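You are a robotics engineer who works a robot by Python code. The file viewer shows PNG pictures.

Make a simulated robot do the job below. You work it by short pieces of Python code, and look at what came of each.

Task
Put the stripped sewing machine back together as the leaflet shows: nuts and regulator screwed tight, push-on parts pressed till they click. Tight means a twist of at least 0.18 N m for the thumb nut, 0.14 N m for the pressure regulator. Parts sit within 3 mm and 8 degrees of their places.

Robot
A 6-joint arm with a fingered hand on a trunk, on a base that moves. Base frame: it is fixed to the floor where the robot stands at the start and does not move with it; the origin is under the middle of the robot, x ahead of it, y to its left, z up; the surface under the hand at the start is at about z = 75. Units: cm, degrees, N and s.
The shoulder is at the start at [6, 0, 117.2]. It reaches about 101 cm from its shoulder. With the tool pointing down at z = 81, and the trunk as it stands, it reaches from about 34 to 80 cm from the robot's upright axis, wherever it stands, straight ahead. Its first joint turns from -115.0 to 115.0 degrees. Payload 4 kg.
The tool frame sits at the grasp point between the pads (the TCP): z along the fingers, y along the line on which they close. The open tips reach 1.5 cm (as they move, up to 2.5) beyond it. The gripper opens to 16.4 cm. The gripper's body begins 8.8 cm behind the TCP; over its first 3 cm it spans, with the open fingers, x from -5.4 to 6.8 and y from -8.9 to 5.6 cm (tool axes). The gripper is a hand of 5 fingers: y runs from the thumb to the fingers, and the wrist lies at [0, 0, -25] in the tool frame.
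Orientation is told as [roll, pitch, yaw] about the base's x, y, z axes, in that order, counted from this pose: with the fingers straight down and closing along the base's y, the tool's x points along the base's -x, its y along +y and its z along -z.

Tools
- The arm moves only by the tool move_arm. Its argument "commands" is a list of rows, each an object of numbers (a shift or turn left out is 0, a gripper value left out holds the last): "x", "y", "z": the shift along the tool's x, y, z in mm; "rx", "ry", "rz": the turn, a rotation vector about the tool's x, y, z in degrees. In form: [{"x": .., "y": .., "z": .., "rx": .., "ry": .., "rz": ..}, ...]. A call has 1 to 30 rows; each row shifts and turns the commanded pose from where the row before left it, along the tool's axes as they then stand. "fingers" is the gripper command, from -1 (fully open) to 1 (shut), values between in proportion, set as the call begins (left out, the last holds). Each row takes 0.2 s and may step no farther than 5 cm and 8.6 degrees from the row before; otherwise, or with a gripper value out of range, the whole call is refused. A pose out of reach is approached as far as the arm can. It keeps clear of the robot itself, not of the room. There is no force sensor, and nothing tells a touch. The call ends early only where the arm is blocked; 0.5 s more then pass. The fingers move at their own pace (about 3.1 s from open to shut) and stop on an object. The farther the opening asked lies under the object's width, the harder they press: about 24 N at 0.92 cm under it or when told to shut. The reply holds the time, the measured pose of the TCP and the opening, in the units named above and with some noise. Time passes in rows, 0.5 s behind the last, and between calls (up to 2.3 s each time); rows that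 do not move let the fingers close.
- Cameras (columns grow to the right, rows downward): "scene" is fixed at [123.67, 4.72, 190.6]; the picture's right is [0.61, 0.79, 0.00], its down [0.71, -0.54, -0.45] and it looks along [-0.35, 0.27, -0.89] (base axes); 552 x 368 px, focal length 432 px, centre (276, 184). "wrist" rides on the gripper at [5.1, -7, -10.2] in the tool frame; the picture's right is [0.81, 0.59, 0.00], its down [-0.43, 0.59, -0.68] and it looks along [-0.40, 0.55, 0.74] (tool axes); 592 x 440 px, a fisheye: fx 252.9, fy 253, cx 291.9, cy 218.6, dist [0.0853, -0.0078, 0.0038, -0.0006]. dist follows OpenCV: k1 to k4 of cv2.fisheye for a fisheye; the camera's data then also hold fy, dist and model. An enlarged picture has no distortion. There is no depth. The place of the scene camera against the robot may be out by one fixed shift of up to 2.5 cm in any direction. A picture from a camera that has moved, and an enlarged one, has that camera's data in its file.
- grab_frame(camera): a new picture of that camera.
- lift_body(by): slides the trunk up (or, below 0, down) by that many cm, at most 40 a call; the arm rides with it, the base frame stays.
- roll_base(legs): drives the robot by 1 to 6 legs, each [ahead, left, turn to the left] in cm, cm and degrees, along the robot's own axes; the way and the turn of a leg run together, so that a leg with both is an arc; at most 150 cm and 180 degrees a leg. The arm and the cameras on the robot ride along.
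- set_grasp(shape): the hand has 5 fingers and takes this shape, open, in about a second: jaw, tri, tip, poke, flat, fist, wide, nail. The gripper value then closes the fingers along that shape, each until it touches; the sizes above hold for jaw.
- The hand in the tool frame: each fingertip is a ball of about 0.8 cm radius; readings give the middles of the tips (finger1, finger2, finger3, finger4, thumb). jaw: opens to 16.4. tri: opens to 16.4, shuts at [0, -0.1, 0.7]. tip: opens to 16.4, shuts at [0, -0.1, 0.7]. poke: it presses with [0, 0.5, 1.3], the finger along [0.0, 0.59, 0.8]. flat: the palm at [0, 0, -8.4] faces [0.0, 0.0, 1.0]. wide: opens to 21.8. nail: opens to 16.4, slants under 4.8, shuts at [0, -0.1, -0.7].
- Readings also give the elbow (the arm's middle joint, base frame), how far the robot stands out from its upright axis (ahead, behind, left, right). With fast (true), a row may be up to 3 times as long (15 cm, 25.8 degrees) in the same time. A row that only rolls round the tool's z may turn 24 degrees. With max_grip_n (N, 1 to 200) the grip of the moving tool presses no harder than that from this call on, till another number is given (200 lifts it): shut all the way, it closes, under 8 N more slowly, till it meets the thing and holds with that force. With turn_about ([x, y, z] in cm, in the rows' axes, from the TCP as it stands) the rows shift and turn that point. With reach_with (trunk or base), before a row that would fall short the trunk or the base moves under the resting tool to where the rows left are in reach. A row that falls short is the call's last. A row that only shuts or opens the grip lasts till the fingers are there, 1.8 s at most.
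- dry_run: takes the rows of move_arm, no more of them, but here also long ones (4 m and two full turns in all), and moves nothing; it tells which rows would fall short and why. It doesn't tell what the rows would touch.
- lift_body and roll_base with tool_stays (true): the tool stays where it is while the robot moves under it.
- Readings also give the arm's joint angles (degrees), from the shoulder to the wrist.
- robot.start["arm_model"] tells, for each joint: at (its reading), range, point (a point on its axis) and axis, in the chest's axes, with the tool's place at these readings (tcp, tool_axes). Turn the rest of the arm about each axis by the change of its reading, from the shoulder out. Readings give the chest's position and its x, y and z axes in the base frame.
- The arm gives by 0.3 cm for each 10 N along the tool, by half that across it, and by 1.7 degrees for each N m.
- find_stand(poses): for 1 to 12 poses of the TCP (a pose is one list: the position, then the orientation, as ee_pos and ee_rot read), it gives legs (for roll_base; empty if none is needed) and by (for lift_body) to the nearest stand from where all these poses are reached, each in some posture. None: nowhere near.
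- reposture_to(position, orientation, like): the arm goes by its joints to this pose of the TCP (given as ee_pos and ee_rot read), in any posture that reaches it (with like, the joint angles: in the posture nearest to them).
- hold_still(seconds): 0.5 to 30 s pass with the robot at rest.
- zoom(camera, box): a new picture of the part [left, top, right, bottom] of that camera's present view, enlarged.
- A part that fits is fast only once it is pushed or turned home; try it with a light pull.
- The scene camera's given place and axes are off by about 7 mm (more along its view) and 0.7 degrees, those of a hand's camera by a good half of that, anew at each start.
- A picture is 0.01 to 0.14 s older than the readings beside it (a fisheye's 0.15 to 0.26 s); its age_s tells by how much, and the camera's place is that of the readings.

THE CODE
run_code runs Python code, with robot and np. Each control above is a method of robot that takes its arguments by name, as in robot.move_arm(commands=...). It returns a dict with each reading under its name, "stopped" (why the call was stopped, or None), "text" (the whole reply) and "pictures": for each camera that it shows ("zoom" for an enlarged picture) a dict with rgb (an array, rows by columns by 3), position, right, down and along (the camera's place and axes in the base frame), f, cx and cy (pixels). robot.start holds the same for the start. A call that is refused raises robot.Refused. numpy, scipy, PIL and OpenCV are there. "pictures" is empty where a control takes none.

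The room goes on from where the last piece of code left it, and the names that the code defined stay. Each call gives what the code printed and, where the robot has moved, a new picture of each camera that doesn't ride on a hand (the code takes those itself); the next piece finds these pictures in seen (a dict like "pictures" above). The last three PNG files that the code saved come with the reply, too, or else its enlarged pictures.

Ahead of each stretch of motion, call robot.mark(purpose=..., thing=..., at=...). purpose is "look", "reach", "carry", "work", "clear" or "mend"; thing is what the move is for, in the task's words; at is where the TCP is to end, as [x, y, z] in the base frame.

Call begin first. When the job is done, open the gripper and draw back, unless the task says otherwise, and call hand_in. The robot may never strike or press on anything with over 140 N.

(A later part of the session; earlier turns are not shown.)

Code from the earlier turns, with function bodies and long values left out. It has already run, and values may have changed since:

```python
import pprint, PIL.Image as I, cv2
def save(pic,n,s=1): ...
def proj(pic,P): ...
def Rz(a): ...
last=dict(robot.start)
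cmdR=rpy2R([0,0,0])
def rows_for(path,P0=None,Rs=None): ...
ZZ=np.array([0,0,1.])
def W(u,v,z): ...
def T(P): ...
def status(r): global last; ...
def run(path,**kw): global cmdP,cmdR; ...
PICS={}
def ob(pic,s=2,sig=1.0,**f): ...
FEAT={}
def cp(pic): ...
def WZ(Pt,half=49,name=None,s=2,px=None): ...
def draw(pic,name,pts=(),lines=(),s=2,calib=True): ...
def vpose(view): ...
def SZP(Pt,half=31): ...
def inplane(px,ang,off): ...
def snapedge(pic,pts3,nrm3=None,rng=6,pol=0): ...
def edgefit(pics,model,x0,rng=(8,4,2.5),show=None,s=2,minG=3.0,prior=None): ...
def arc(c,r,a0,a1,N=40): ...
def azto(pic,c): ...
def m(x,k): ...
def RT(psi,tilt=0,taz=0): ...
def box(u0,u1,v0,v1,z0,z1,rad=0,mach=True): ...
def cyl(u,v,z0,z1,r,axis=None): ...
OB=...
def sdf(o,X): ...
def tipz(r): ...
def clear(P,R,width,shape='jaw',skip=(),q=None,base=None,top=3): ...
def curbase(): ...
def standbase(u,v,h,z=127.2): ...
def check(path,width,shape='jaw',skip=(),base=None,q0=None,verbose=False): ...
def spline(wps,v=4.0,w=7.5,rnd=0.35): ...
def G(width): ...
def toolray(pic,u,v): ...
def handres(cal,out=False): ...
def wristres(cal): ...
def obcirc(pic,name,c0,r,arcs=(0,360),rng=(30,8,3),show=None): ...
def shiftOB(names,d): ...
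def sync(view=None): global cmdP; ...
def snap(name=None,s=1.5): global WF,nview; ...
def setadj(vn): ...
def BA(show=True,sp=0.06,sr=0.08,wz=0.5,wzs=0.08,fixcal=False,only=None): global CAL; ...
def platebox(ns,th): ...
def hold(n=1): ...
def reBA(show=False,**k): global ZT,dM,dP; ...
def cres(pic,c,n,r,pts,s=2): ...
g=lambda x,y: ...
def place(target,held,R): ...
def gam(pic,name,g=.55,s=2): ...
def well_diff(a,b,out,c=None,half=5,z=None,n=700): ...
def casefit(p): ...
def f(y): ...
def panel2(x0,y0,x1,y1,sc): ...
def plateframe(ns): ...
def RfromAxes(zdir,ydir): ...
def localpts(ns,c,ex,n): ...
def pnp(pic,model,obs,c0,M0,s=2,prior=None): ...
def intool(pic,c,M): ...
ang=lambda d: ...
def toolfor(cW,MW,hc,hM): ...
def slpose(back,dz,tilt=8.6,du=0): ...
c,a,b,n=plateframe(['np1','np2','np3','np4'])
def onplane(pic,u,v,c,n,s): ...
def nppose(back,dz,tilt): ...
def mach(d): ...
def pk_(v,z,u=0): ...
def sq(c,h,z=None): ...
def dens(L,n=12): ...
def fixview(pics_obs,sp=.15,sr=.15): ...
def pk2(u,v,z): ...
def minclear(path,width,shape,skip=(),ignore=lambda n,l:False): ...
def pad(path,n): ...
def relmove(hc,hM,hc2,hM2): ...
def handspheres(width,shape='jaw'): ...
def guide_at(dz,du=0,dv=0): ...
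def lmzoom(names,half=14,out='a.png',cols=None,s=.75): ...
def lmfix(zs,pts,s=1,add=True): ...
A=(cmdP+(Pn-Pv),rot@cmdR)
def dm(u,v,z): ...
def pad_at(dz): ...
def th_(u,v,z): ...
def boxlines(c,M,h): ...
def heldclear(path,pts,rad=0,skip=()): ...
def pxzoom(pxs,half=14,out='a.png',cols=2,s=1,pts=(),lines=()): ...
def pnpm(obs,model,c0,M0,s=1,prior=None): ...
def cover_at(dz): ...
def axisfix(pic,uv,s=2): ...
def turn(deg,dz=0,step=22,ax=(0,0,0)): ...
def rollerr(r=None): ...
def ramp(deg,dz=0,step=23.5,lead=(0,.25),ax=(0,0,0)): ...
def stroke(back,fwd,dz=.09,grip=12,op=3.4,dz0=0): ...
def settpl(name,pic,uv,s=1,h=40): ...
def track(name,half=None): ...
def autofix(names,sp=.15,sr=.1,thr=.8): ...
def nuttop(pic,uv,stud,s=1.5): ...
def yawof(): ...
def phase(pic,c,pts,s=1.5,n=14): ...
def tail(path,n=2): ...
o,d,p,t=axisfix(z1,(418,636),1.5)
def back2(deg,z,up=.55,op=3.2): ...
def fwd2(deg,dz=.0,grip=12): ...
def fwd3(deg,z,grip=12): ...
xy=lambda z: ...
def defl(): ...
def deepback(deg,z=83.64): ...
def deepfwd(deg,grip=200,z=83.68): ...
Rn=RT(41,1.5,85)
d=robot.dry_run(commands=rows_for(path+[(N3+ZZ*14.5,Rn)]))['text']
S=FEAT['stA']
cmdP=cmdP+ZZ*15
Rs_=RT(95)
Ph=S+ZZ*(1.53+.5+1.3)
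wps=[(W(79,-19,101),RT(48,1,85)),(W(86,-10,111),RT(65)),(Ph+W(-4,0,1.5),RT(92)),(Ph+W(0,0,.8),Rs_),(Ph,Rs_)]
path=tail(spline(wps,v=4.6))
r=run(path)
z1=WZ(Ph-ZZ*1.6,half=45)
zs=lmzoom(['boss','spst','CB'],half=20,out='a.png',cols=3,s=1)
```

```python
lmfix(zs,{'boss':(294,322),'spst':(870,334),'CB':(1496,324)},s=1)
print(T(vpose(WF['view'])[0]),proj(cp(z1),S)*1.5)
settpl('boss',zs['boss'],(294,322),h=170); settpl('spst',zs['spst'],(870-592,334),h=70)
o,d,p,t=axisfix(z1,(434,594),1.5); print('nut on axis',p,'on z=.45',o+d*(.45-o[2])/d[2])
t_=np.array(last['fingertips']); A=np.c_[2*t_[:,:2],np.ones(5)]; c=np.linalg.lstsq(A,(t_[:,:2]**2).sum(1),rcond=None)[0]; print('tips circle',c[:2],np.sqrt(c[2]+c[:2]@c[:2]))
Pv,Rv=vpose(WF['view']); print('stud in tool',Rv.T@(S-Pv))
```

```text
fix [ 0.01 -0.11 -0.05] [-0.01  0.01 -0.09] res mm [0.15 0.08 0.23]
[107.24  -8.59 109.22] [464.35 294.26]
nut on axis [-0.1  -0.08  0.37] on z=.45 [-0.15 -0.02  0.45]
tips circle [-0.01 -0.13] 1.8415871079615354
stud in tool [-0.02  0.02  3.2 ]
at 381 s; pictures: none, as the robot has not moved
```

```python
sync()
nb=np.array([-.09,-.09,.37])+1.53*(Rn.T@-ZZ); print(nb)
Pg=S-ZZ*.74-Rs_@nb; print(T(Pg))
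path=tail(spline([(Pg+ZZ*1.0,Rs_),(Pg,Rs_)],v=.7))
r=run(path); defl()
snap(); z1=WZ(Pg-ZZ*.5,half=45,name='z1.png',s=1)
```

```text
sync [-0.02 -0.01 -0.13]
[-0.06 -0.06  1.9 ]
[107.19  -8.52 107.18]
t 381.9 stop None T [107.2   -8.49 107.27] err(uvz) [0.01 0.03 0.09] rot [-0.2, 0.1, 26.6] rerr [-0.22 -0.    0.  ] w 2.46 q [-22.0, 36.3, 0.0, 82.5, -0.2, 60.7, -162.9]
defl [-0.9 -0.7  1.9  0.7 -1.7] r [1.88 1.71 1.77 1.87 1.97] z [0.62 0.59 0.58 0.62 0.59] roll -0.0
at 382 s; pictures: scene, z1.png
```

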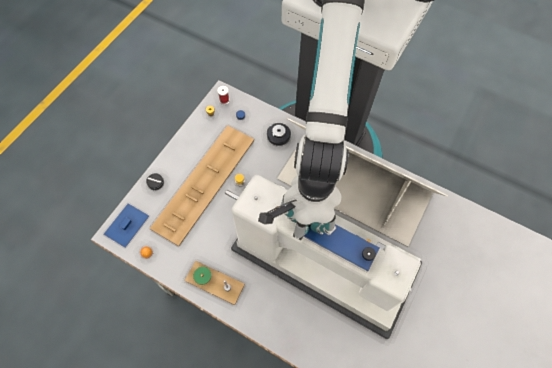

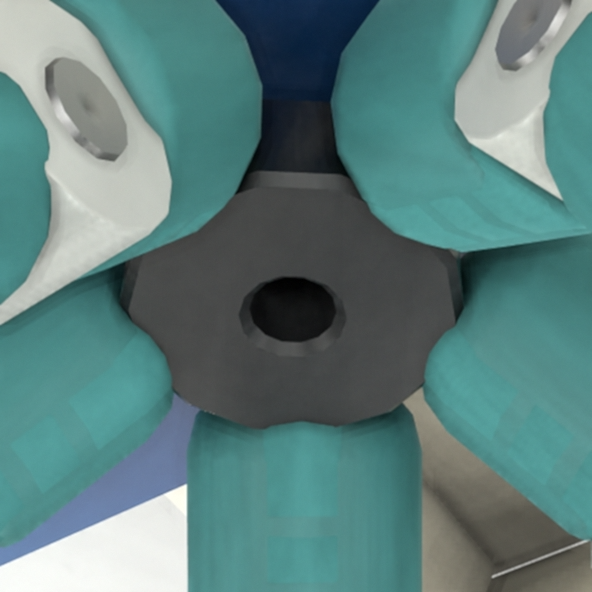

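```python
robot.mark(purpose='work',thing='thumb nut',at=[float(S[0]),float(S[1]),106.75])
P_=np.array([S[0],S[1],cmdP[2]]); R_=cmdR.copy(); n=14; a=np.cumsum(np.r_[6,np.full(n,(327-17)/n),11])
r=run([(P_-ZZ*.1*x/327,R_@Rz(x)) for x in a]); defl()
def stroke2(deg,z,dz=.09,grip=12,op=3.4):
    P_=np.array([cmdP[0],cmdP[1],z]); R_=cmdR.copy(); n=int(np.ceil((deg-15)/23.5)); a=np.cumsum(np.r_[.1,6,np.full(n,(deg-14.1)/n),8])
    run([(cmdP.copy() if i==0 else P_,R_@Rz(-x)) for i,x in enumerate(a)],fingers=G(op))
    R_=cmdR.copy(); n=int(np.ceil((deg-17)/23.5)); a=np.cumsum(np.r_[.05,.05,7,np.full(n,(deg-17.1)/n),10])
    run([(P_-ZZ*dz*x/deg,R_@Rz(x)) for x in a],fingers=1,max_grip_n=grip); return defl()
az=stroke2(327,107.0)
snap(); z1=WZ(S+ZZ*.6,half=45,name='z1.png',s=1.5)
```

```text
t 385.5 stop None T [107.24  -8.5  107.12] err(uvz) [-0.02  0.07  0.04] rot [0.3, 0.3, 59.4] rerr [-0.11  0.41 -0.2 ] w 2.43 q [-22.0, 36.8, 0.0, 81.8, -0.3, 61.4, 164.3]
defl [-0.9 -3.3  4.   0.7 -1.7] r [1.88 1.77 1.8  1.87 1.97] z [0.62 0.71 0.65 0.62 0.59] roll 0.2
t 389.3 stop None T [107.23  -8.47 107.07] err(uvz) [-0.03  0.11  0.07] rot [0.1, 0.2, 26.8] rerr [-0.    0.22  0.2 ] w 3.37 q [-22.0, 36.8, 0.0, 82.0, 0.0, 61.2, -163.1]
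t 394.1 stop None T [107.35  -8.47 106.75] err(uvz) [ 0.09  0.1  -0.16] rot [0.1, 0.2, 59.3] rerr [-0.12  0.19 -0.3 ] w 2.15 q [-22.0, 36.8, 0.0, 82.2, -0.2, 60.9, 164.3]
defl [-1.6  1.2 -4.8 -0.1  0.6] r [1.88 1.79 1.75 1.82 1.88] z [0.7  0.72 0.66 0.63 0.73] roll 0.3
at 394 s; pictures: scene, z1.png
```

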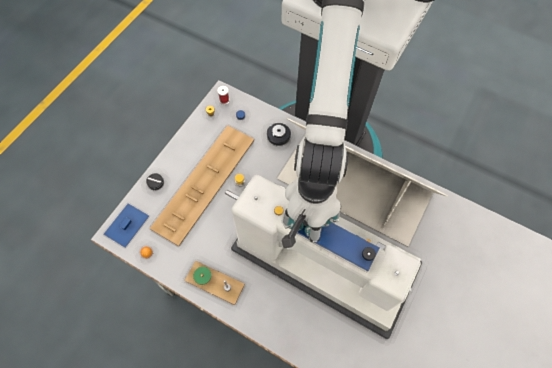

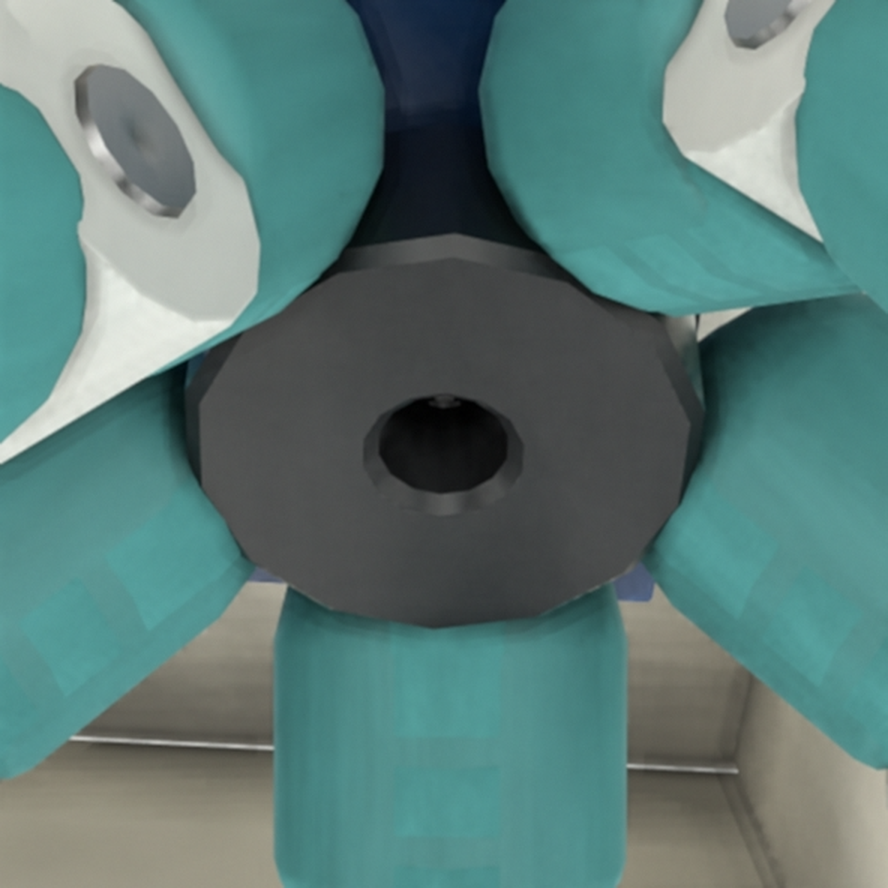

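```python
for zc in (106.97,106.9):
    az=stroke2(327,zc,dz=.05)
    if az[:4].mean()<-8: break
snap(); z1=WZ(S+ZZ*.6,half=45,name='z1.png',s=1.5)
```

```text
t 397.8 stop None T [107.29  -8.48 106.95] err(uvz) [ 0.03  0.09 -0.02] rot [0.1, 0.1, 26.9] rerr [0.04 0.13 0.3 ] w 3.42 q [-22.0, 37.0, 0.0, 81.8, 0.0, 61.2, -163.2]
t 402.2 stop None T [107.33  -8.53 106.8 ] err(uvz) [ 0.07  0.05 -0.12] rot [0.2, 0.0, 59.4] rerr [ 0.1   0.17 -0.2 ] w 2.16 q [-22.0, 36.9, 0.0, 82.1, -0.1, 60.9, 164.2]
defl [-2.   0.6 -2.5  2.2  2.1] r [1.93 1.86 1.85 1.82 1.92] z [0.62 0.64 0.58 0.54 0.71] roll 0.2
t 406.0 stop None T [107.18  -8.48 106.77] err(uvz) [-0.07  0.09 -0.13] rot [0.0, 0.1, 26.5] rerr [-0.04  0.09 -0.1 ] w 3.47 q [-21.9, 36.9, 0.0, 82.1, 0.0, 60.9, -163.1]
t 410.5 stop None T [107.27  -8.45 106.77] err(uvz) [ 0.01  0.12 -0.08] rot [0.1, 0.2, 59.4] rerr [-0.12  0.19 -0.2 ] w 2.28 q [-22.0, 36.9, 0.0, 82.2, -0.1, 60.9, 164.2]
defl [-0.5 -0.3 -1.9 -0.9  1.2] r [1.92 1.77 1.75 1.84 1.86] z [0.62 0.74 0.65 0.62 0.58] roll 0.2
at 411 s; pictures: scene, z1.png
```

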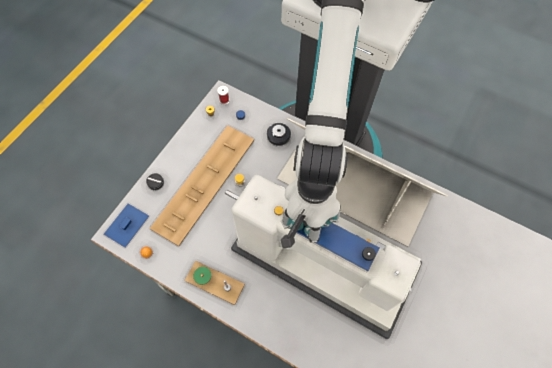

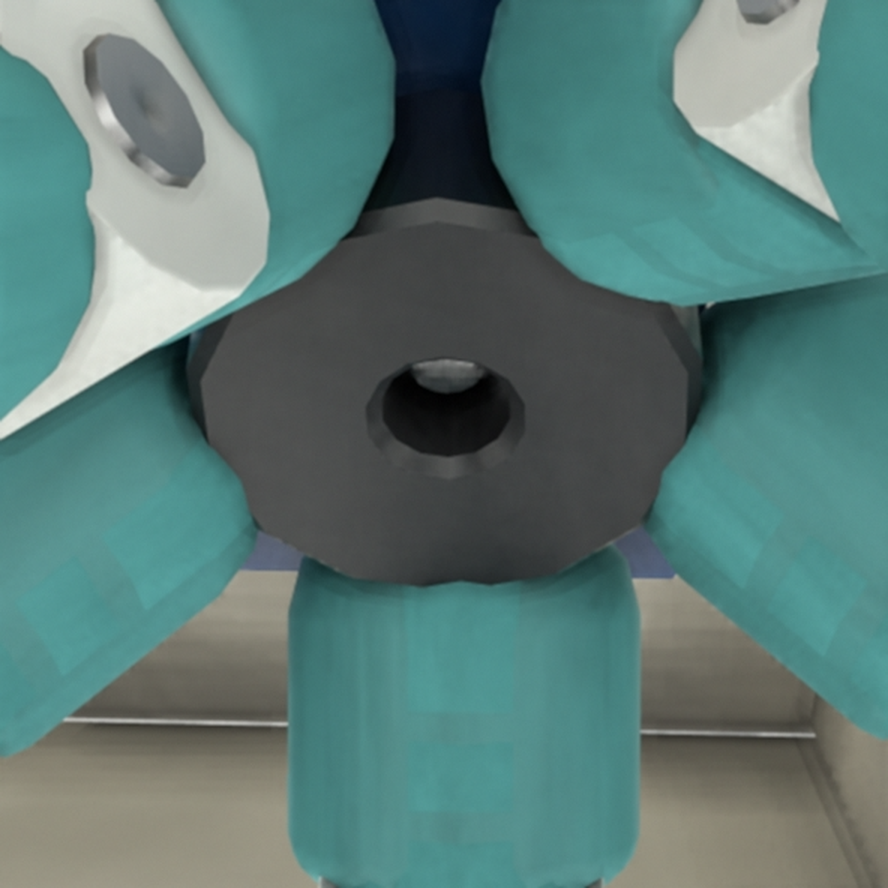

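```python
P_=np.array([cmdP[0],cmdP[1],106.82]); R_=cmdR.copy(); deg=327; n=int(np.ceil((deg-15)/23.5)); a=np.cumsum(np.r_[.1,6,np.full(n,(deg-14.1)/n),8])
run([(P_,R_@Rz(-x)) for x in a],fingers=G(3.4))
def twist(deg,lead=0,**kw):
    R_=cmdR.copy(); P_=cmdP.copy(); n=int(np.ceil((deg-14)/22)); a=np.cumsum(np.r_[[.03]*lead,7,np.full(n,(deg-14-.03*lead)/n),7])
    run([(P_,R_@Rz(x)) for x in a],**kw); return defl()
az=twist(215,lead=3,fingers=1,max_grip_n=200); tot=215
while az[:4].mean()>-24 and tot<320:
    d=min(327-tot,45 if az[:4].mean()>-6 else 22); az=twist(d); tot+=d
print(tot); snap(); z1=WZ(S+ZZ*.6,half=45,name='z1.png',s=1.5); print(yawof())
```

```text
t 414.5 stop None T [107.19  -8.5  106.89] err(uvz) [-0.07  0.08  0.07] rot [-0.2, 0.1, 26.5] rerr [-0.22  0.   -0.1 ] w 3.45 q [-22.0, 36.8, 0.0, 82.2, -0.1, 60.8, -162.9]
t 418.4 stop None T [107.29  -8.6  106.78] err(uvz) [ 0.03 -0.02 -0.04] rot [0.2, -0.2, 171.4] rerr [-0.17  0.23 -0.2 ] w 2.28 q [-22.0, 36.9, 0.0, 82.1, -0.3, 60.9, 52.4]
defl [ 3.4 -1.6 -4.7 -3.3 -1. ] r [1.87 1.77 1.67 1.74 1.8 ] z [0.64 0.64 0.61 0.63 0.6 ] roll 0.2
t 419.7 stop None T [107.12  -8.45 106.62] err(uvz) [-0.14  0.13 -0.2 ] rot [0.2, 0.0, 127.0] rerr [-0.12  0.16  0.4 ] w 2.39 q [-22.0, 37.0, 0.0, 82.1, -0.2, 60.8, 96.6]
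defl [ -6.  -12.5 -16.4 -13.5   1.3] r [1.87 1.86 1.7  1.65 1.76] z [0.65 0.62 0.62 0.56 0.46] roll -0.4
t 420.7 stop None T [107.16  -8.47 106.63] err(uvz) [-0.1   0.1  -0.19] rot [0.4, 0.1, 105.4] rerr [-0.2   0.36  0.8 ] w 2.39 q [-22.1, 37.0, 0.0, 82.1, -0.4, 60.9, 118.4]
defl [ -3.   -6.7 -10.1  -8.1   1.3] r [1.81 1.8  1.83 1.69 1.76] z [0.61 0.64 0.62 0.67 0.46] roll -0.8
t 422.0 stop None T [107.39  -8.93 106.88] err(uvz) [ 0.14 -0.36  0.06] rot [0.0, 0.3, 83.2] rerr [-0.3   0.04  0.6 ] w 2.3 q [-22.0, 36.9, 0.0, 82.0, -0.2, 60.7, 140.5]
defl [13.5 -6.7 -7.  25.6 -2.6] r [1.66 1.8  2.02 1.7  1.52] z [0.49 0.64 0.69 0.54 0.52] roll -0.6
t 423.1 stop None T [107.76  -8.91 107.02] err(uvz) [ 0.5  -0.34  0.2 ] rot [-0.7, 0.2, 59.9] rerr [-0.53 -0.5   0.3 ] w 2.22 q [-22.1, 36.7, 0.0, 81.9, 0.1, 60.4, 163.8]
defl [18.9 91.8 67.1 27.   0.5] r [1.83 0.98 1.46 1.34 1.26] z [ 0.54 -0.41 -0.09  0.2   0.23] roll -0.3
327
[ 0.65  0.14 -0.24]
at 423 s; pictures: scene, z1.png
```

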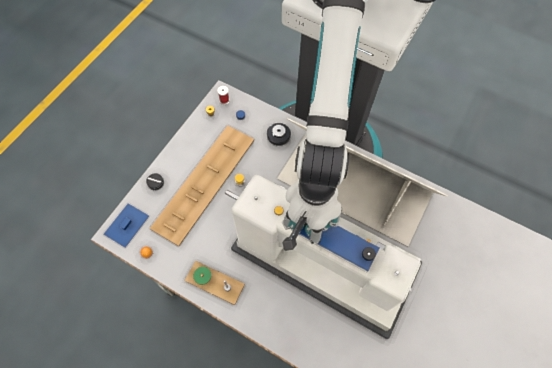

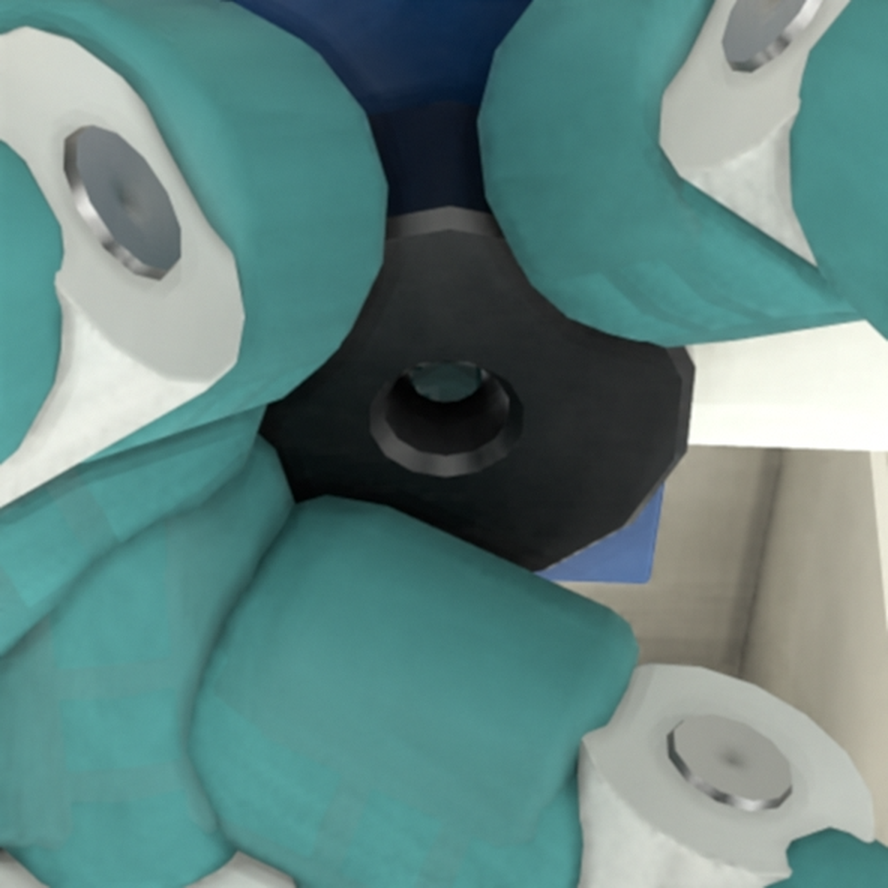

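```python
P_=np.array([cmdP[0],cmdP[1]-.05,106.85]); P_=W(T(S)[0],T(S)[1]-.06,106.85); R_=cmdR.copy()
run([(P_,R_@Rz(-x)) for x in (.03,.06,7,27,47,54)],fingers=G(3.6)); defl()
snap(); zA=WZ(S+ZZ*.4,half=42,name='z1.png',s=1.5); print(yawof())
az=twist(54,lead=3,fingers=1,max_grip_n=200)
snap(); zB=WZ(S+ZZ*.4,half=42,name='z2.png',s=1.5); print(yawof())
```

```text
t 425.7 stop None T [107.26  -8.58 106.89] err(uvz) [0.01 0.06 0.04] rot [0.4, 0.0, 113.4] rerr [-0.16  0.37 -0.2 ] w 3.68 q [-22.1, 37.1, 0.0, 81.7, -0.4, 61.3, 110.4]
defl [ 0.7  2.8  1.5  0.6 -0.4] r [2.63 2.63 2.6  2.57 2.59] z [0.68 0.72 0.68 0.54 0.66] roll 0.2
[-0.46 -0.01  0.21]
t 428.4 stop None T [107.22  -8.48 106.72] err(uvz) [-0.04  0.15 -0.13] rot [-0.1, 0.1, 60.1] rerr [-0.14 -0.04  0.5 ] w 2.17 q [-22.0, 36.9, 0.0, 82.2, -0.1, 60.7, 163.5]
defl [-28.7 -33.7 -35.4 -18.9   1. ] r [1.72 1.81 1.83 1.81 1.74] z [0.47 0.52 0.52 0.49 0.6 ] roll -0.5
[-0.04  0.03 -0.54]
at 428 s; pictures: scene, z1.png, z2.png
```

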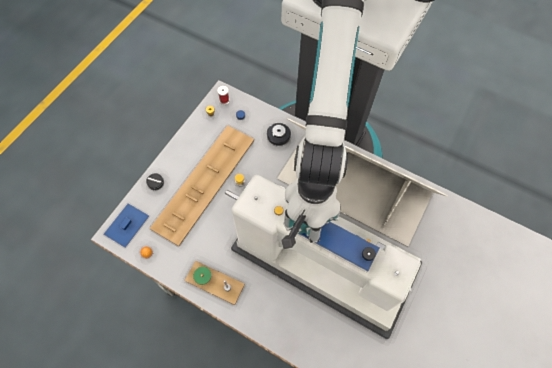

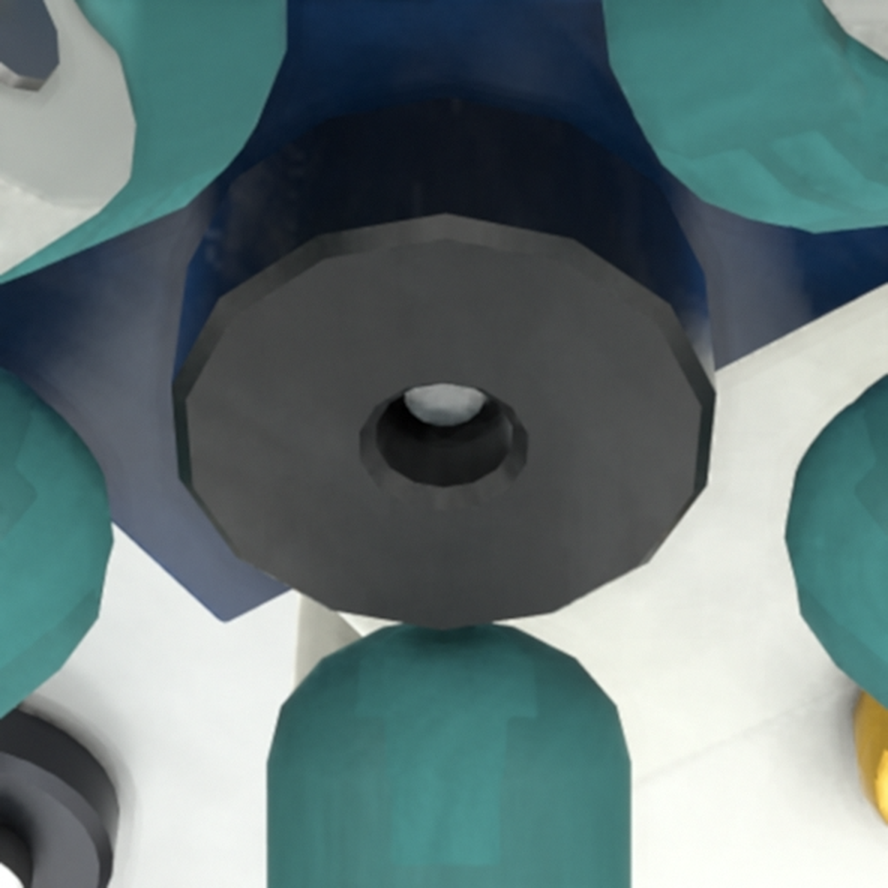

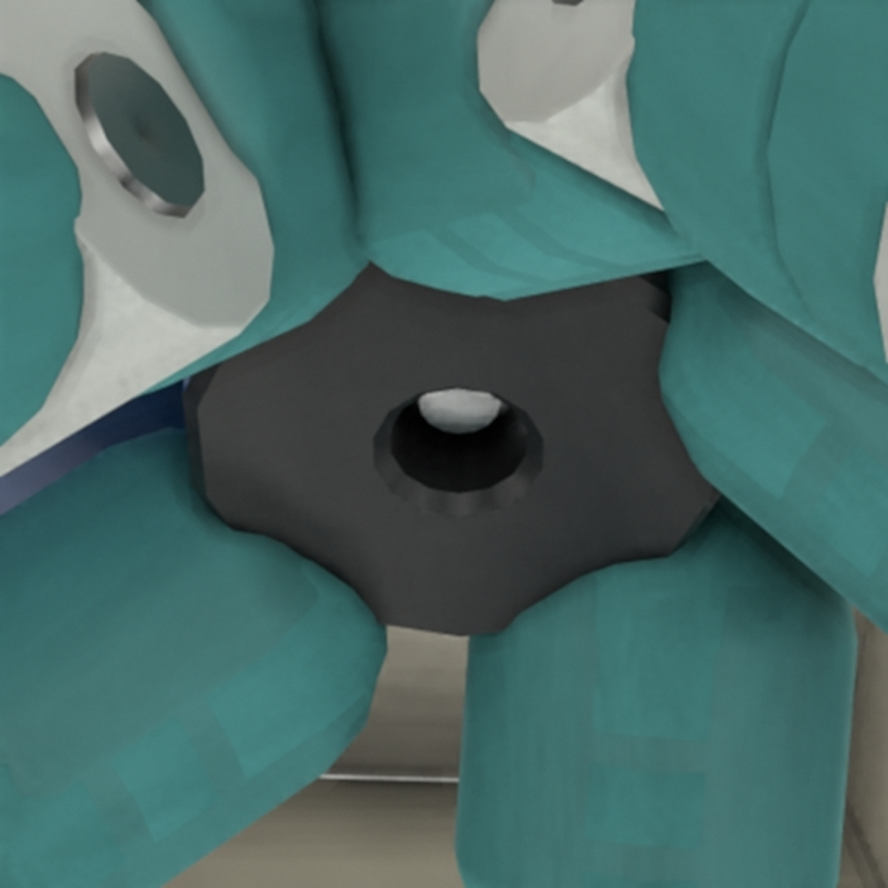

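```python
P_=cmdP.copy(); R_=cmdR.copy()
r=run([(P_,R_@Rz(x)) for x in (1.5,3,4,4.6,5)]); defl()
snap(); zB=WZ(S+ZZ*.4,half=42,name='z2.png',s=1); print(yawof(),T(vpose(WF['view'])[0]-cmdP))
```

```text
t 429.7 stop None T [106.44  -8.86 106.95] err(uvz) [-0.81 -0.22  0.1 ] rot [0.1, 0.7, 54.1] rerr [-0.51  0.49 -0.5 ] w 2.19 q [-21.6, 36.8, 0.0, 82.0, -0.9, 61.1, 169.6]
defl [63.  37.5 -8.4 48.9  0. ] r [0.86 1.14 1.79 2.07 1.83] z [0.01 0.17 0.67 0.12 0.57] roll 0.5
[-0.1   0.66  0.58] [-0.85 -0.29  0.1 ]
at 430 s; pictures: scene, z2.png
```

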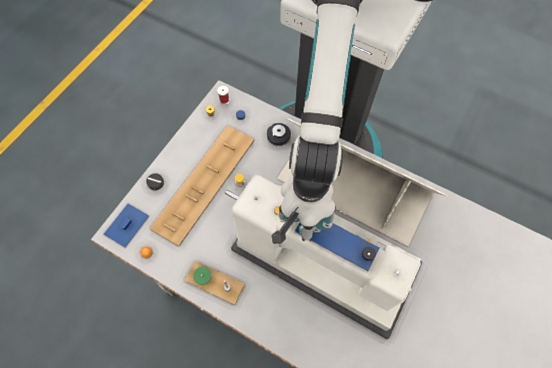

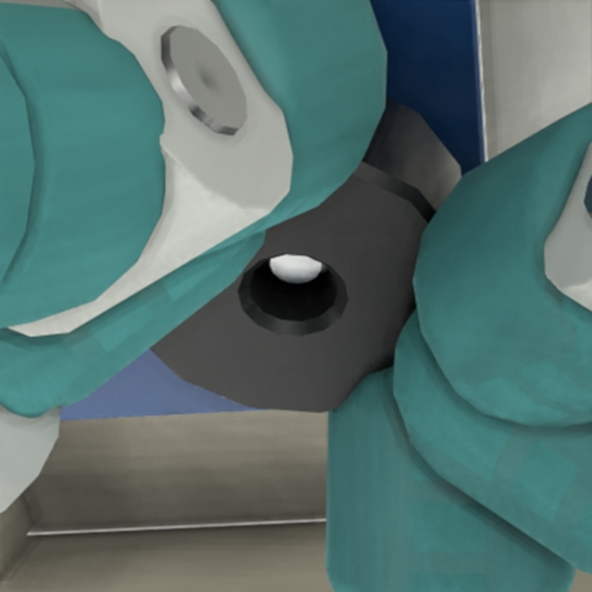

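```python
P_=cmdP.copy(); R_=cmdR.copy()
r=run([(P_+ZZ*dz,R_) for dz in (.02,.1,.5,.9,1.0,1.01)],fingers=G(4.3)); defl()
snap('w.png'); zC=WZ(S+ZZ*.4,half=40,name='z2.png',s=1.5); print(yawof(),T(vpose(WF['view'])[0]-cmdP))
print(phase(zA,S+ZZ*.33,[(444,436),(446,628),(556,611),(650,560),(708,484),(333,609),(239,556),(180,478)]))
```

```text
t 432.0 stop None T [107.27  -8.48 107.89] err(uvz) [0.01 0.15 0.03] rot [0.2, 0.0, 54.5] rerr [ 0.12  0.16 -0.1 ] w 4.32 q [-22.0, 36.4, 0.0, 81.4, -0.1, 62.2, 169.2]
defl [0.3 1.7 1.3 0.5 0. ] r [3.02 2.94 3.   2.96 2.9 ] z [0.69 0.65 0.7  0.66 0.71] roll 0.1
[-0.18 -0.03  0.16] [ 0.06  0.03 -0.03]
-9.277165893607718
at 432 s; pictures: scene, w.png, z2.png
```

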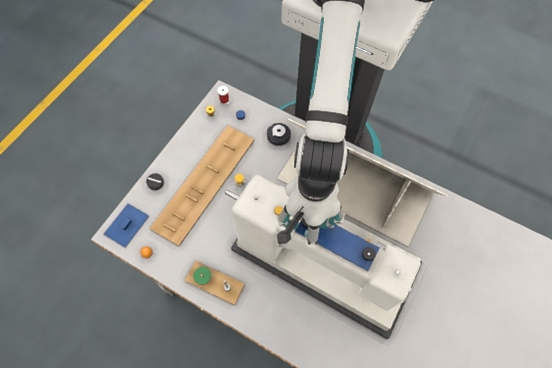

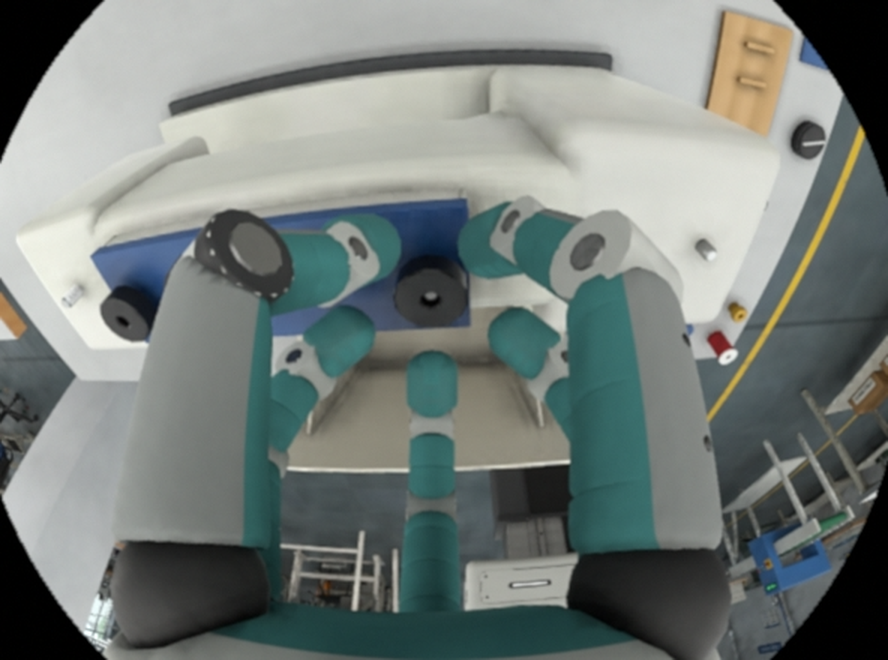

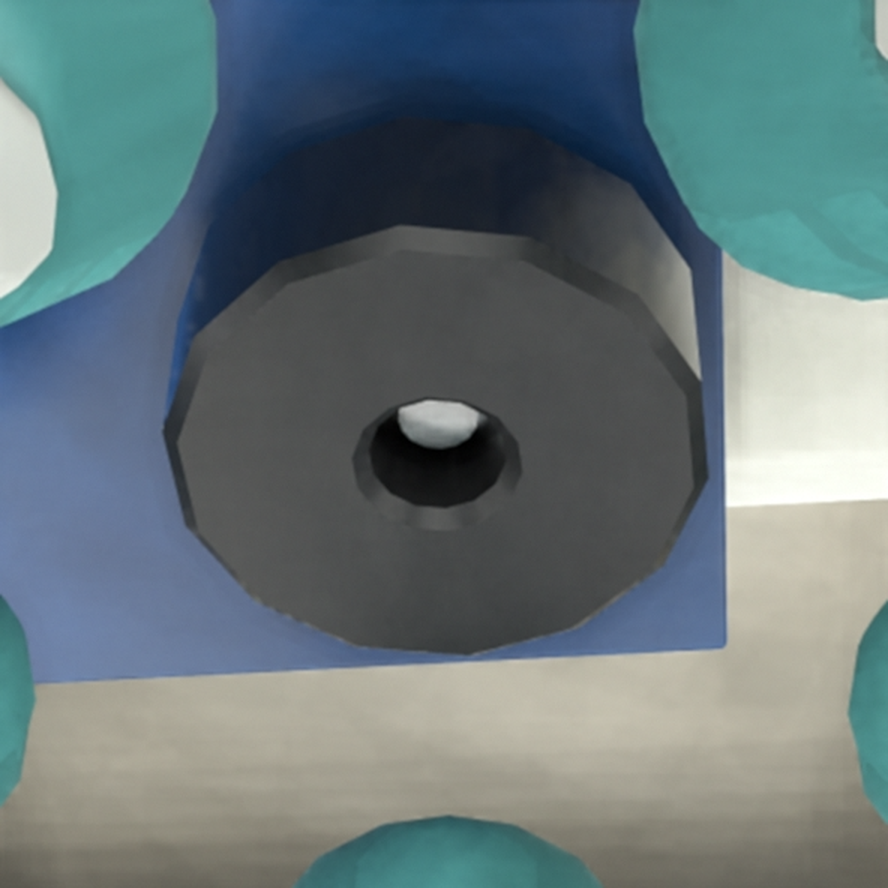

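```python
def phase2(pic,c,pts,s=1.5,n=14):
    X=np.array([onplane(pic,u,v,c,ZZ,s) for u,v in pts]); A=np.c_[2*X[:,:2],np.ones(len(X))]; k=np.linalg.lstsq(A,(X[:,:2]**2).sum(1),rcond=None)[0]; C=np.r_[k[:2],c[2]]
    a=np.array([ang(x-C) for x in X]); return np.degrees(np.angle(np.exp(1j*np.radians(a*n)).mean()))/n, np.sqrt(k[2]+k[:2]@k[:2]), T(C)
print(phase2(zA,S+ZZ*.3,[(446,628),(556,611),(650,560),(708,484),(333,609),(239,556),(180,478),(446,214),(575,238),(318,235)]))
print(phase2(zC,S+ZZ*.3,[(473,654),(578,629),(665,567),(708,478),(359,646),(255,599),(186,524),(164,432),(400,225),(528,236),(283,263)]))
```

```text
(np.float64(-9.45248740426115), np.float64(1.3466033016862253), array([107.24,  -8.56, 106.32]))
(np.float64(-9.491861145168215), np.float64(1.3624350358730475), array([107.3 ,  -8.46, 106.32]))
at 432 s; pictures: none, as the robot has not moved
```

```python
OB['nutA']=('cyl',np.array([S[0],S[1],105.68]),np.eye(3),.77,1.36); OB['nutB']=('cyl',np.array([FEAT['stB'][0],FEAT['stB'][1],105.68]),np.eye(3),.77,1.36)
zs=lmzoom(['stR','spst','reg'],half=14,out='a.png',cols=3,s=1)
save(PICS['reg_a'],'b.png',1.5)
im=panel2(0,0,1600,1150,1.1)
```

```text
at 432 s; pictures: a.png, b.png
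```

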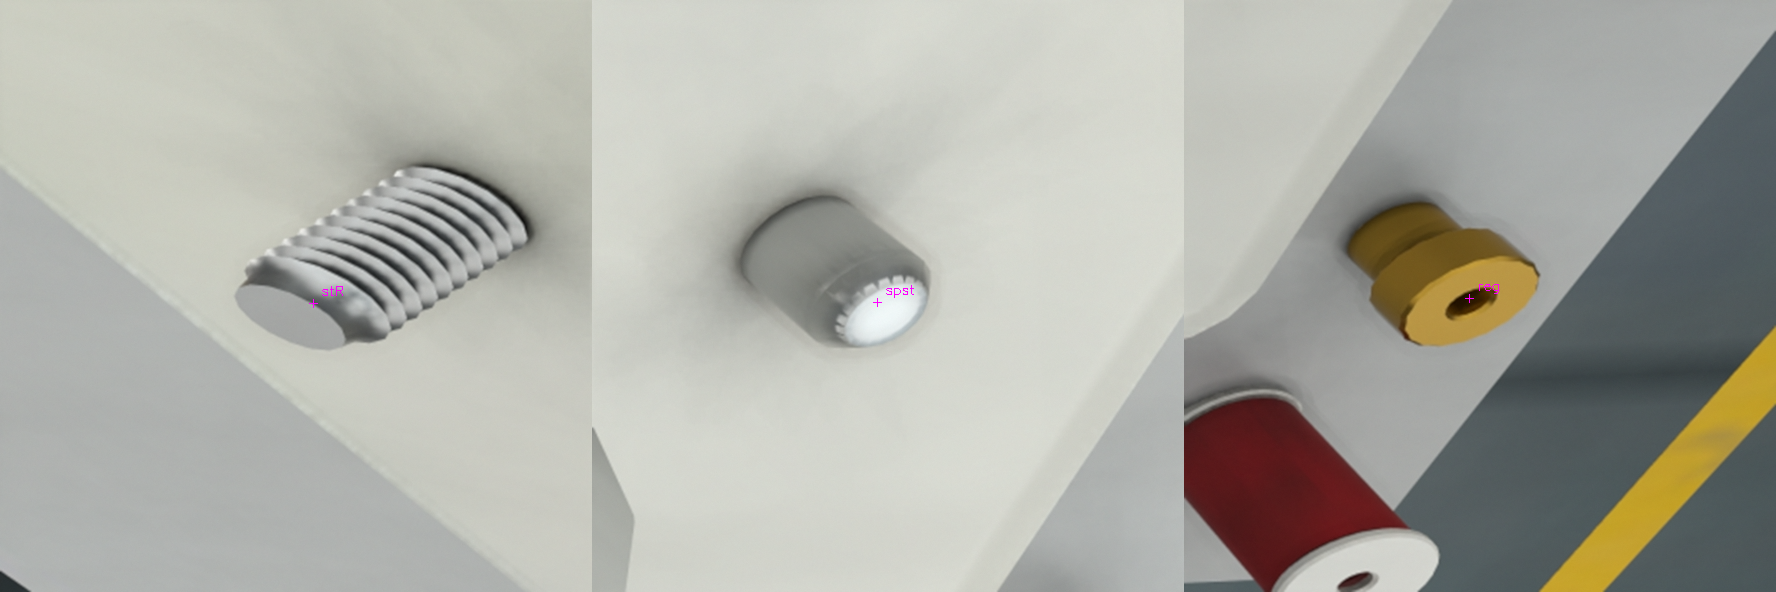

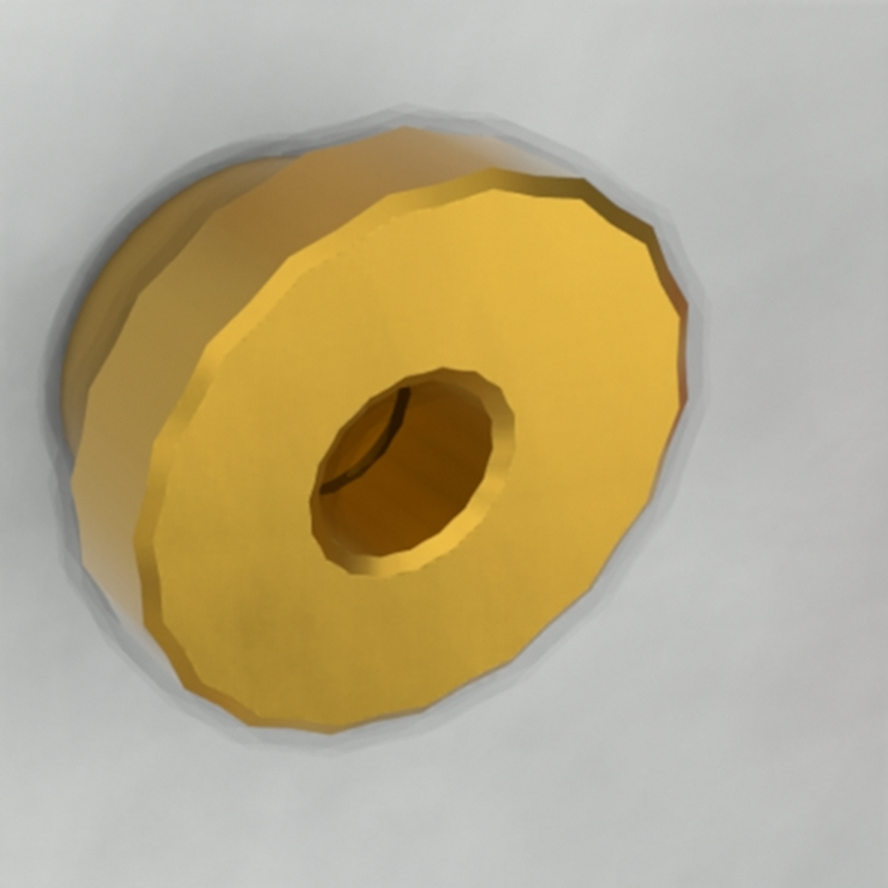

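```python
ob(zs['stR'],s=1,stR=(291,317)); ob(zs['spst'],s=1,spst=(882-592,311)); ob(zs['reg'],s=1,reg=(1471-1184,302))
BA(show=['stR','spst','reg','boss','stA','stB','pinT','pinC','felt','spool','wheel','bcap','ten'],wz=.95,wzs=.08)
print(type(im)); (im if hasattr(im,'save') else I.fromarray(np.asarray(im).astype(np.uint8))).save('leaf.png')
pr=PICS['reg_a']; top=FEAT['reg']
print(phase2(pr,top-ZZ*.06,[(495,168),(584,178),(653,228),(688,305),(388,195),(288,257),(206,343),(153,443),(134,545),(145,625),(186,690)],n=18))
for zz in (76.4,76.6,76.7,76.8): print(zz,phase2(pr,W(0,0,zz),[(407,127),(305,153),(213,212),(138,294),(90,388),(72,483)],n=18))
print(phase2(pr,W(0,0,74.9),[(290,156),(200,180),(130,235),(80,315),(62,390)]))
```

```text
cost 120.4 cal [ 0.02  0.39  0.94  0.06  0.    0.01  0.44  1.37 -0.29 -0.14 -0.71 -0.39] sd wt [0.02 0.02 0.06] last view [-0.01 -0.01 -0.05 -0.04 -0.02  0.  ]
boss [100.32  -8.62 103.58] s:0.3 w1:0.4 w2:0.4 w77:0.4 w82:0.1 w114:0.0
felt [ 87.09 -25.45  77.21] w3:0.7 s:0.7 w75:0.7 w82:0.7
pinC [ 94.49 -24.78  77.1 ] w75:0.2 w82:0.5
pinT [ 94.57 -24.79  83.86] w75:0.3 w82:0.6
reg [59.11 19.33 77.65] s:0.7 w0:0.4 w4:0.4 w28:0.1 w62:0.0 w122:0.1
spool [59.85 26.01 80.36] s:0.4 w0:0.5 w28:0.0
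spst [ 94.51  -8.65 103.84] w3:0.1 s:0.4 w82:0.0 w114:0.0 w122:0.0
stA [107.26  -8.57 106.03] w65:0.1 s:0.2 w73:0.1 w74:0.1 w77:0.1 w82:0.0
stB [121.22  -8.46 106.05] w1:1.0 w2:0.2 s:0.3 w73:0.0 w74:0.0 w77:0.1
stR [127.88  -8.41 104.44] s:0.2 w1:0.6 w2:0.9 w122:0.0
ten [80.5   3.24 78.62] w3:0.6 s:0.6 w62:0.2
wheel [81.93 23.36 78.22] s:0.2 w0:0.6 w0:0.6 w1:0.3 w6:0.0 w75:1.2
<class 'numpy.ndarray'>
(np.float64(-6.1892134495952655), np.float64(1.3946077881596992), array([59.11, 19.31, 77.59]))
76.4 (np.float64(-6.285797919220911), np.float64(1.3812158907796666), array([59.14, 19.36, 76.4 ]))
76.6 (np.float64(-6.285797919255139), np.float64(1.3639034031030741), array([59.08, 19.27, 76.6 ]))
76.7 (np.float64(-6.285797919261658), np.float64(1.3552471592673376), array([59.04, 19.23, 76.7 ]))
76.8 (np.float64(-6.285797919242327), np.float64(1.346590915431888), array([59.01, 19.18, 76.8 ]))
(np.float64(-8.726917301859718), np.float64(0.9954761499331081), array([59.16, 19.38, 74.9 ]))
at 432 s; pictures: leaf.png
```

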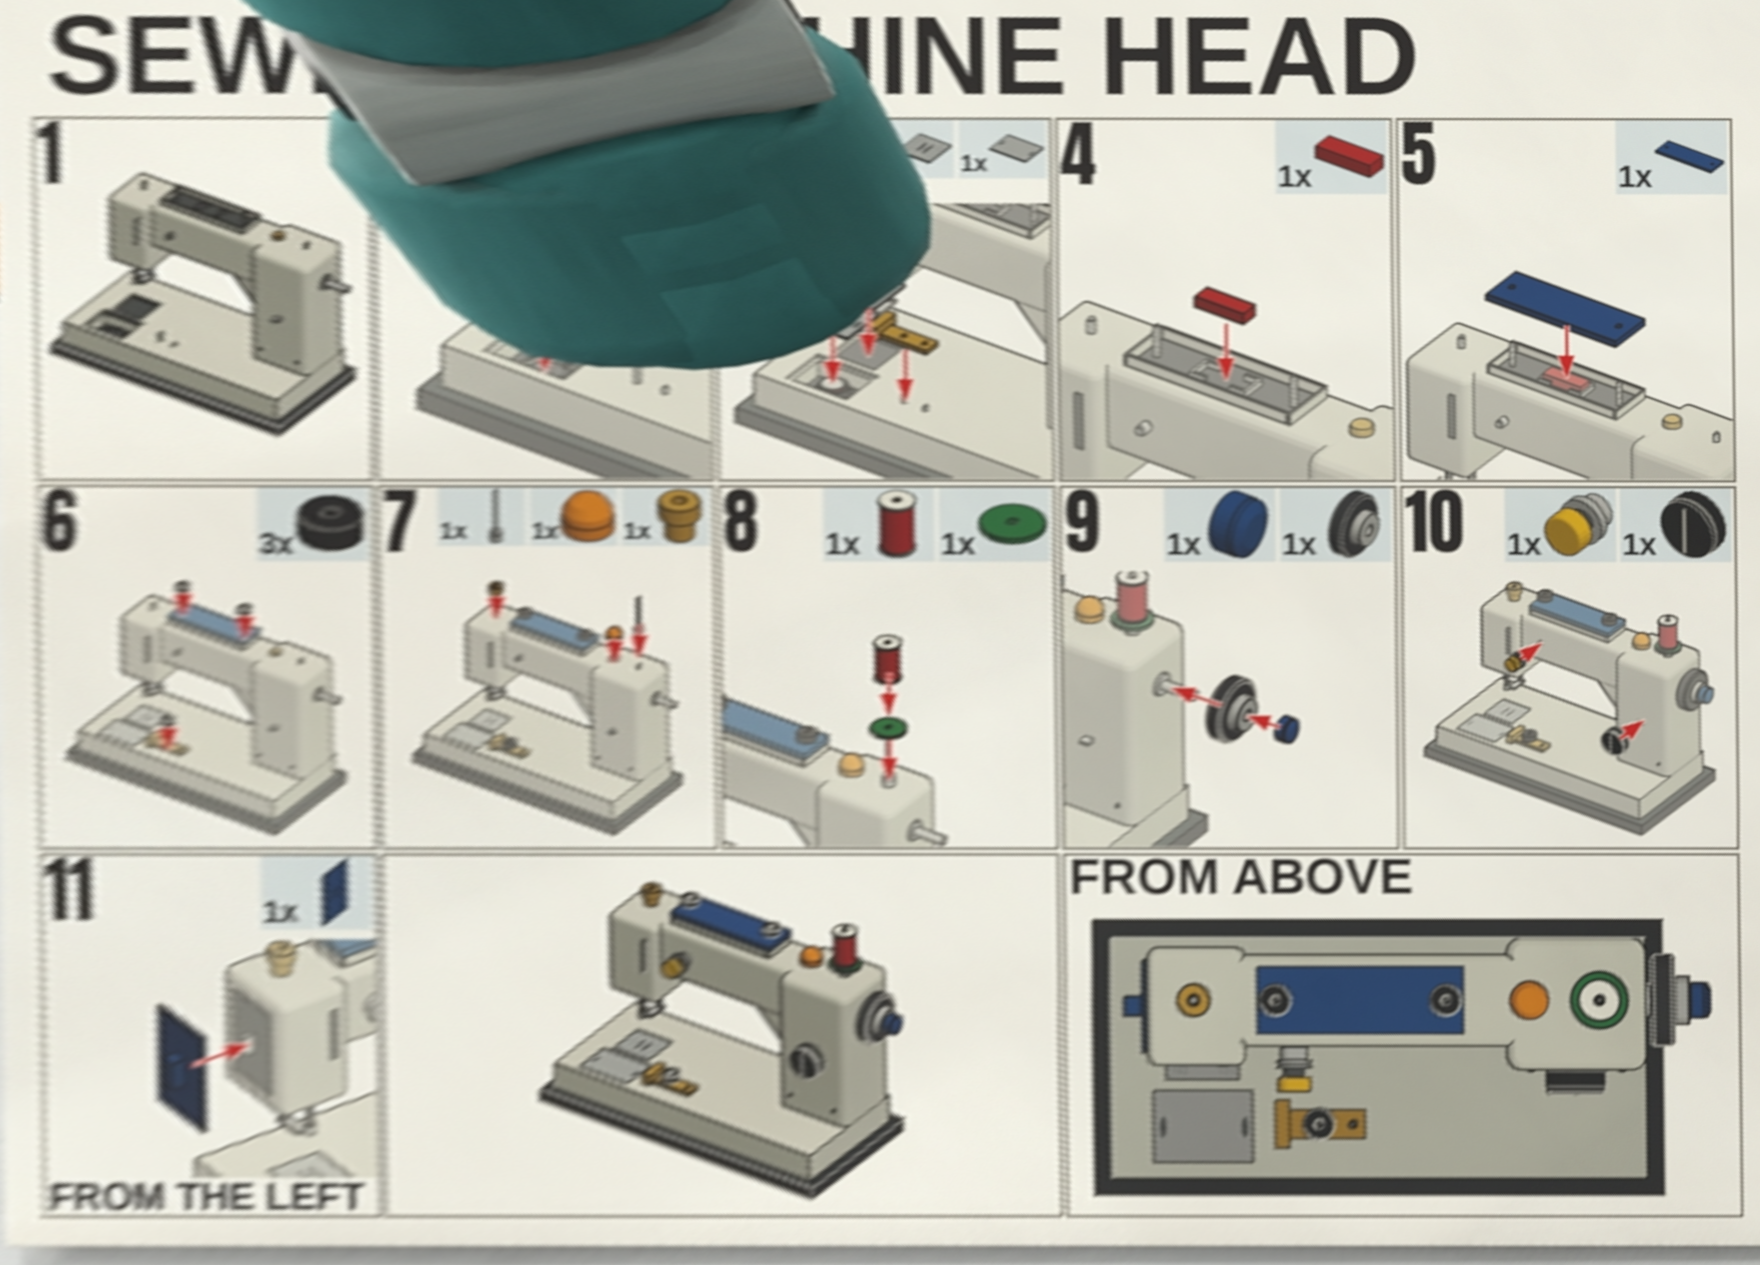

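```python
RG=FEAT['reg']; Rn=RT(-60); Ph=RG+ZZ*3.4
wps=[(cmdP+ZZ*3+W(-2,0,0),RT(-228)),(W(88,1,108),RT(-165)),(W(66,15,96),RT(-88)),(Ph+ZZ*5,Rn),(Ph,Rn)]
path=tail(spline(wps,v=4.8,w=16)); print(len(path)); q=check(path,4.4)
print(clear(RG+ZZ*.15,Rn,4.4,'jaw',('p_reg',)))
print(robot.dry_run(commands=rows_for(path+[(RG+ZZ*.15,Rn)]))['text'])
```

```text
18
ikerr 0.00 q end [ 40.  44.   0. 125.  -1.  11. -70.] j6 [11. 64.] maxstep 18.0 [(1.6, 'nutA', 'nail'), (1.7, 'p_spool', 'f1'), (2.1, 'p_reg', 'nail'), (2.4, 'stA', 'nail')]
[(1.1, 'p_spool', 'f1'), (1.1, 'table', 'nail'), (3.4, 'p_rack', 'f2')]
every row is in reach
fingertips at the last pose, as now bent (base frame): [[48.8, 42.6, 77.1], [50.7, 39.7, 77.2], [48.6, 37.1, 77.1], [45.3, 38.3, 77.2], [45.5, 41.7, 77.1]]
at 432 s; pictures: scene
```

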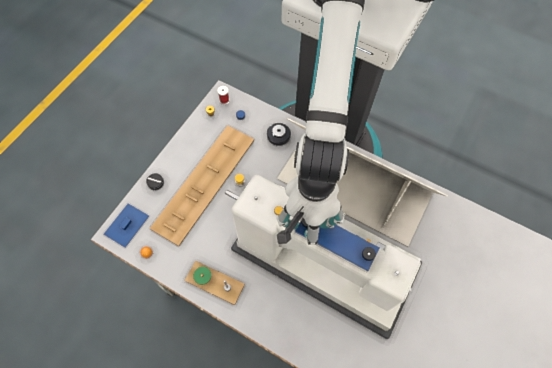

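```python
robot.mark(purpose='reach',thing='pressure regulator',at=[float(x) for x in RG+ZZ*.15])
r=run(path,fast=True)
snap('w.png'); z1=WZ(RG,half=30); draw(z1,'z1.png',pts=['reg'],s=1.5)
```

```text
t 436.5 stop None T [59.2  19.58 81.07] err(uvz) [0.08 0.26 0.02] rot [0.1, -0.1, -128.7] rerr [-0.14 -0.02 -0.3 ] w 4.32 q [40.5, 43.6, 0.0, 125.8, 0.5, 10.4, -70.7]
at 437 s; pictures: scene, w.png, z1.png
```

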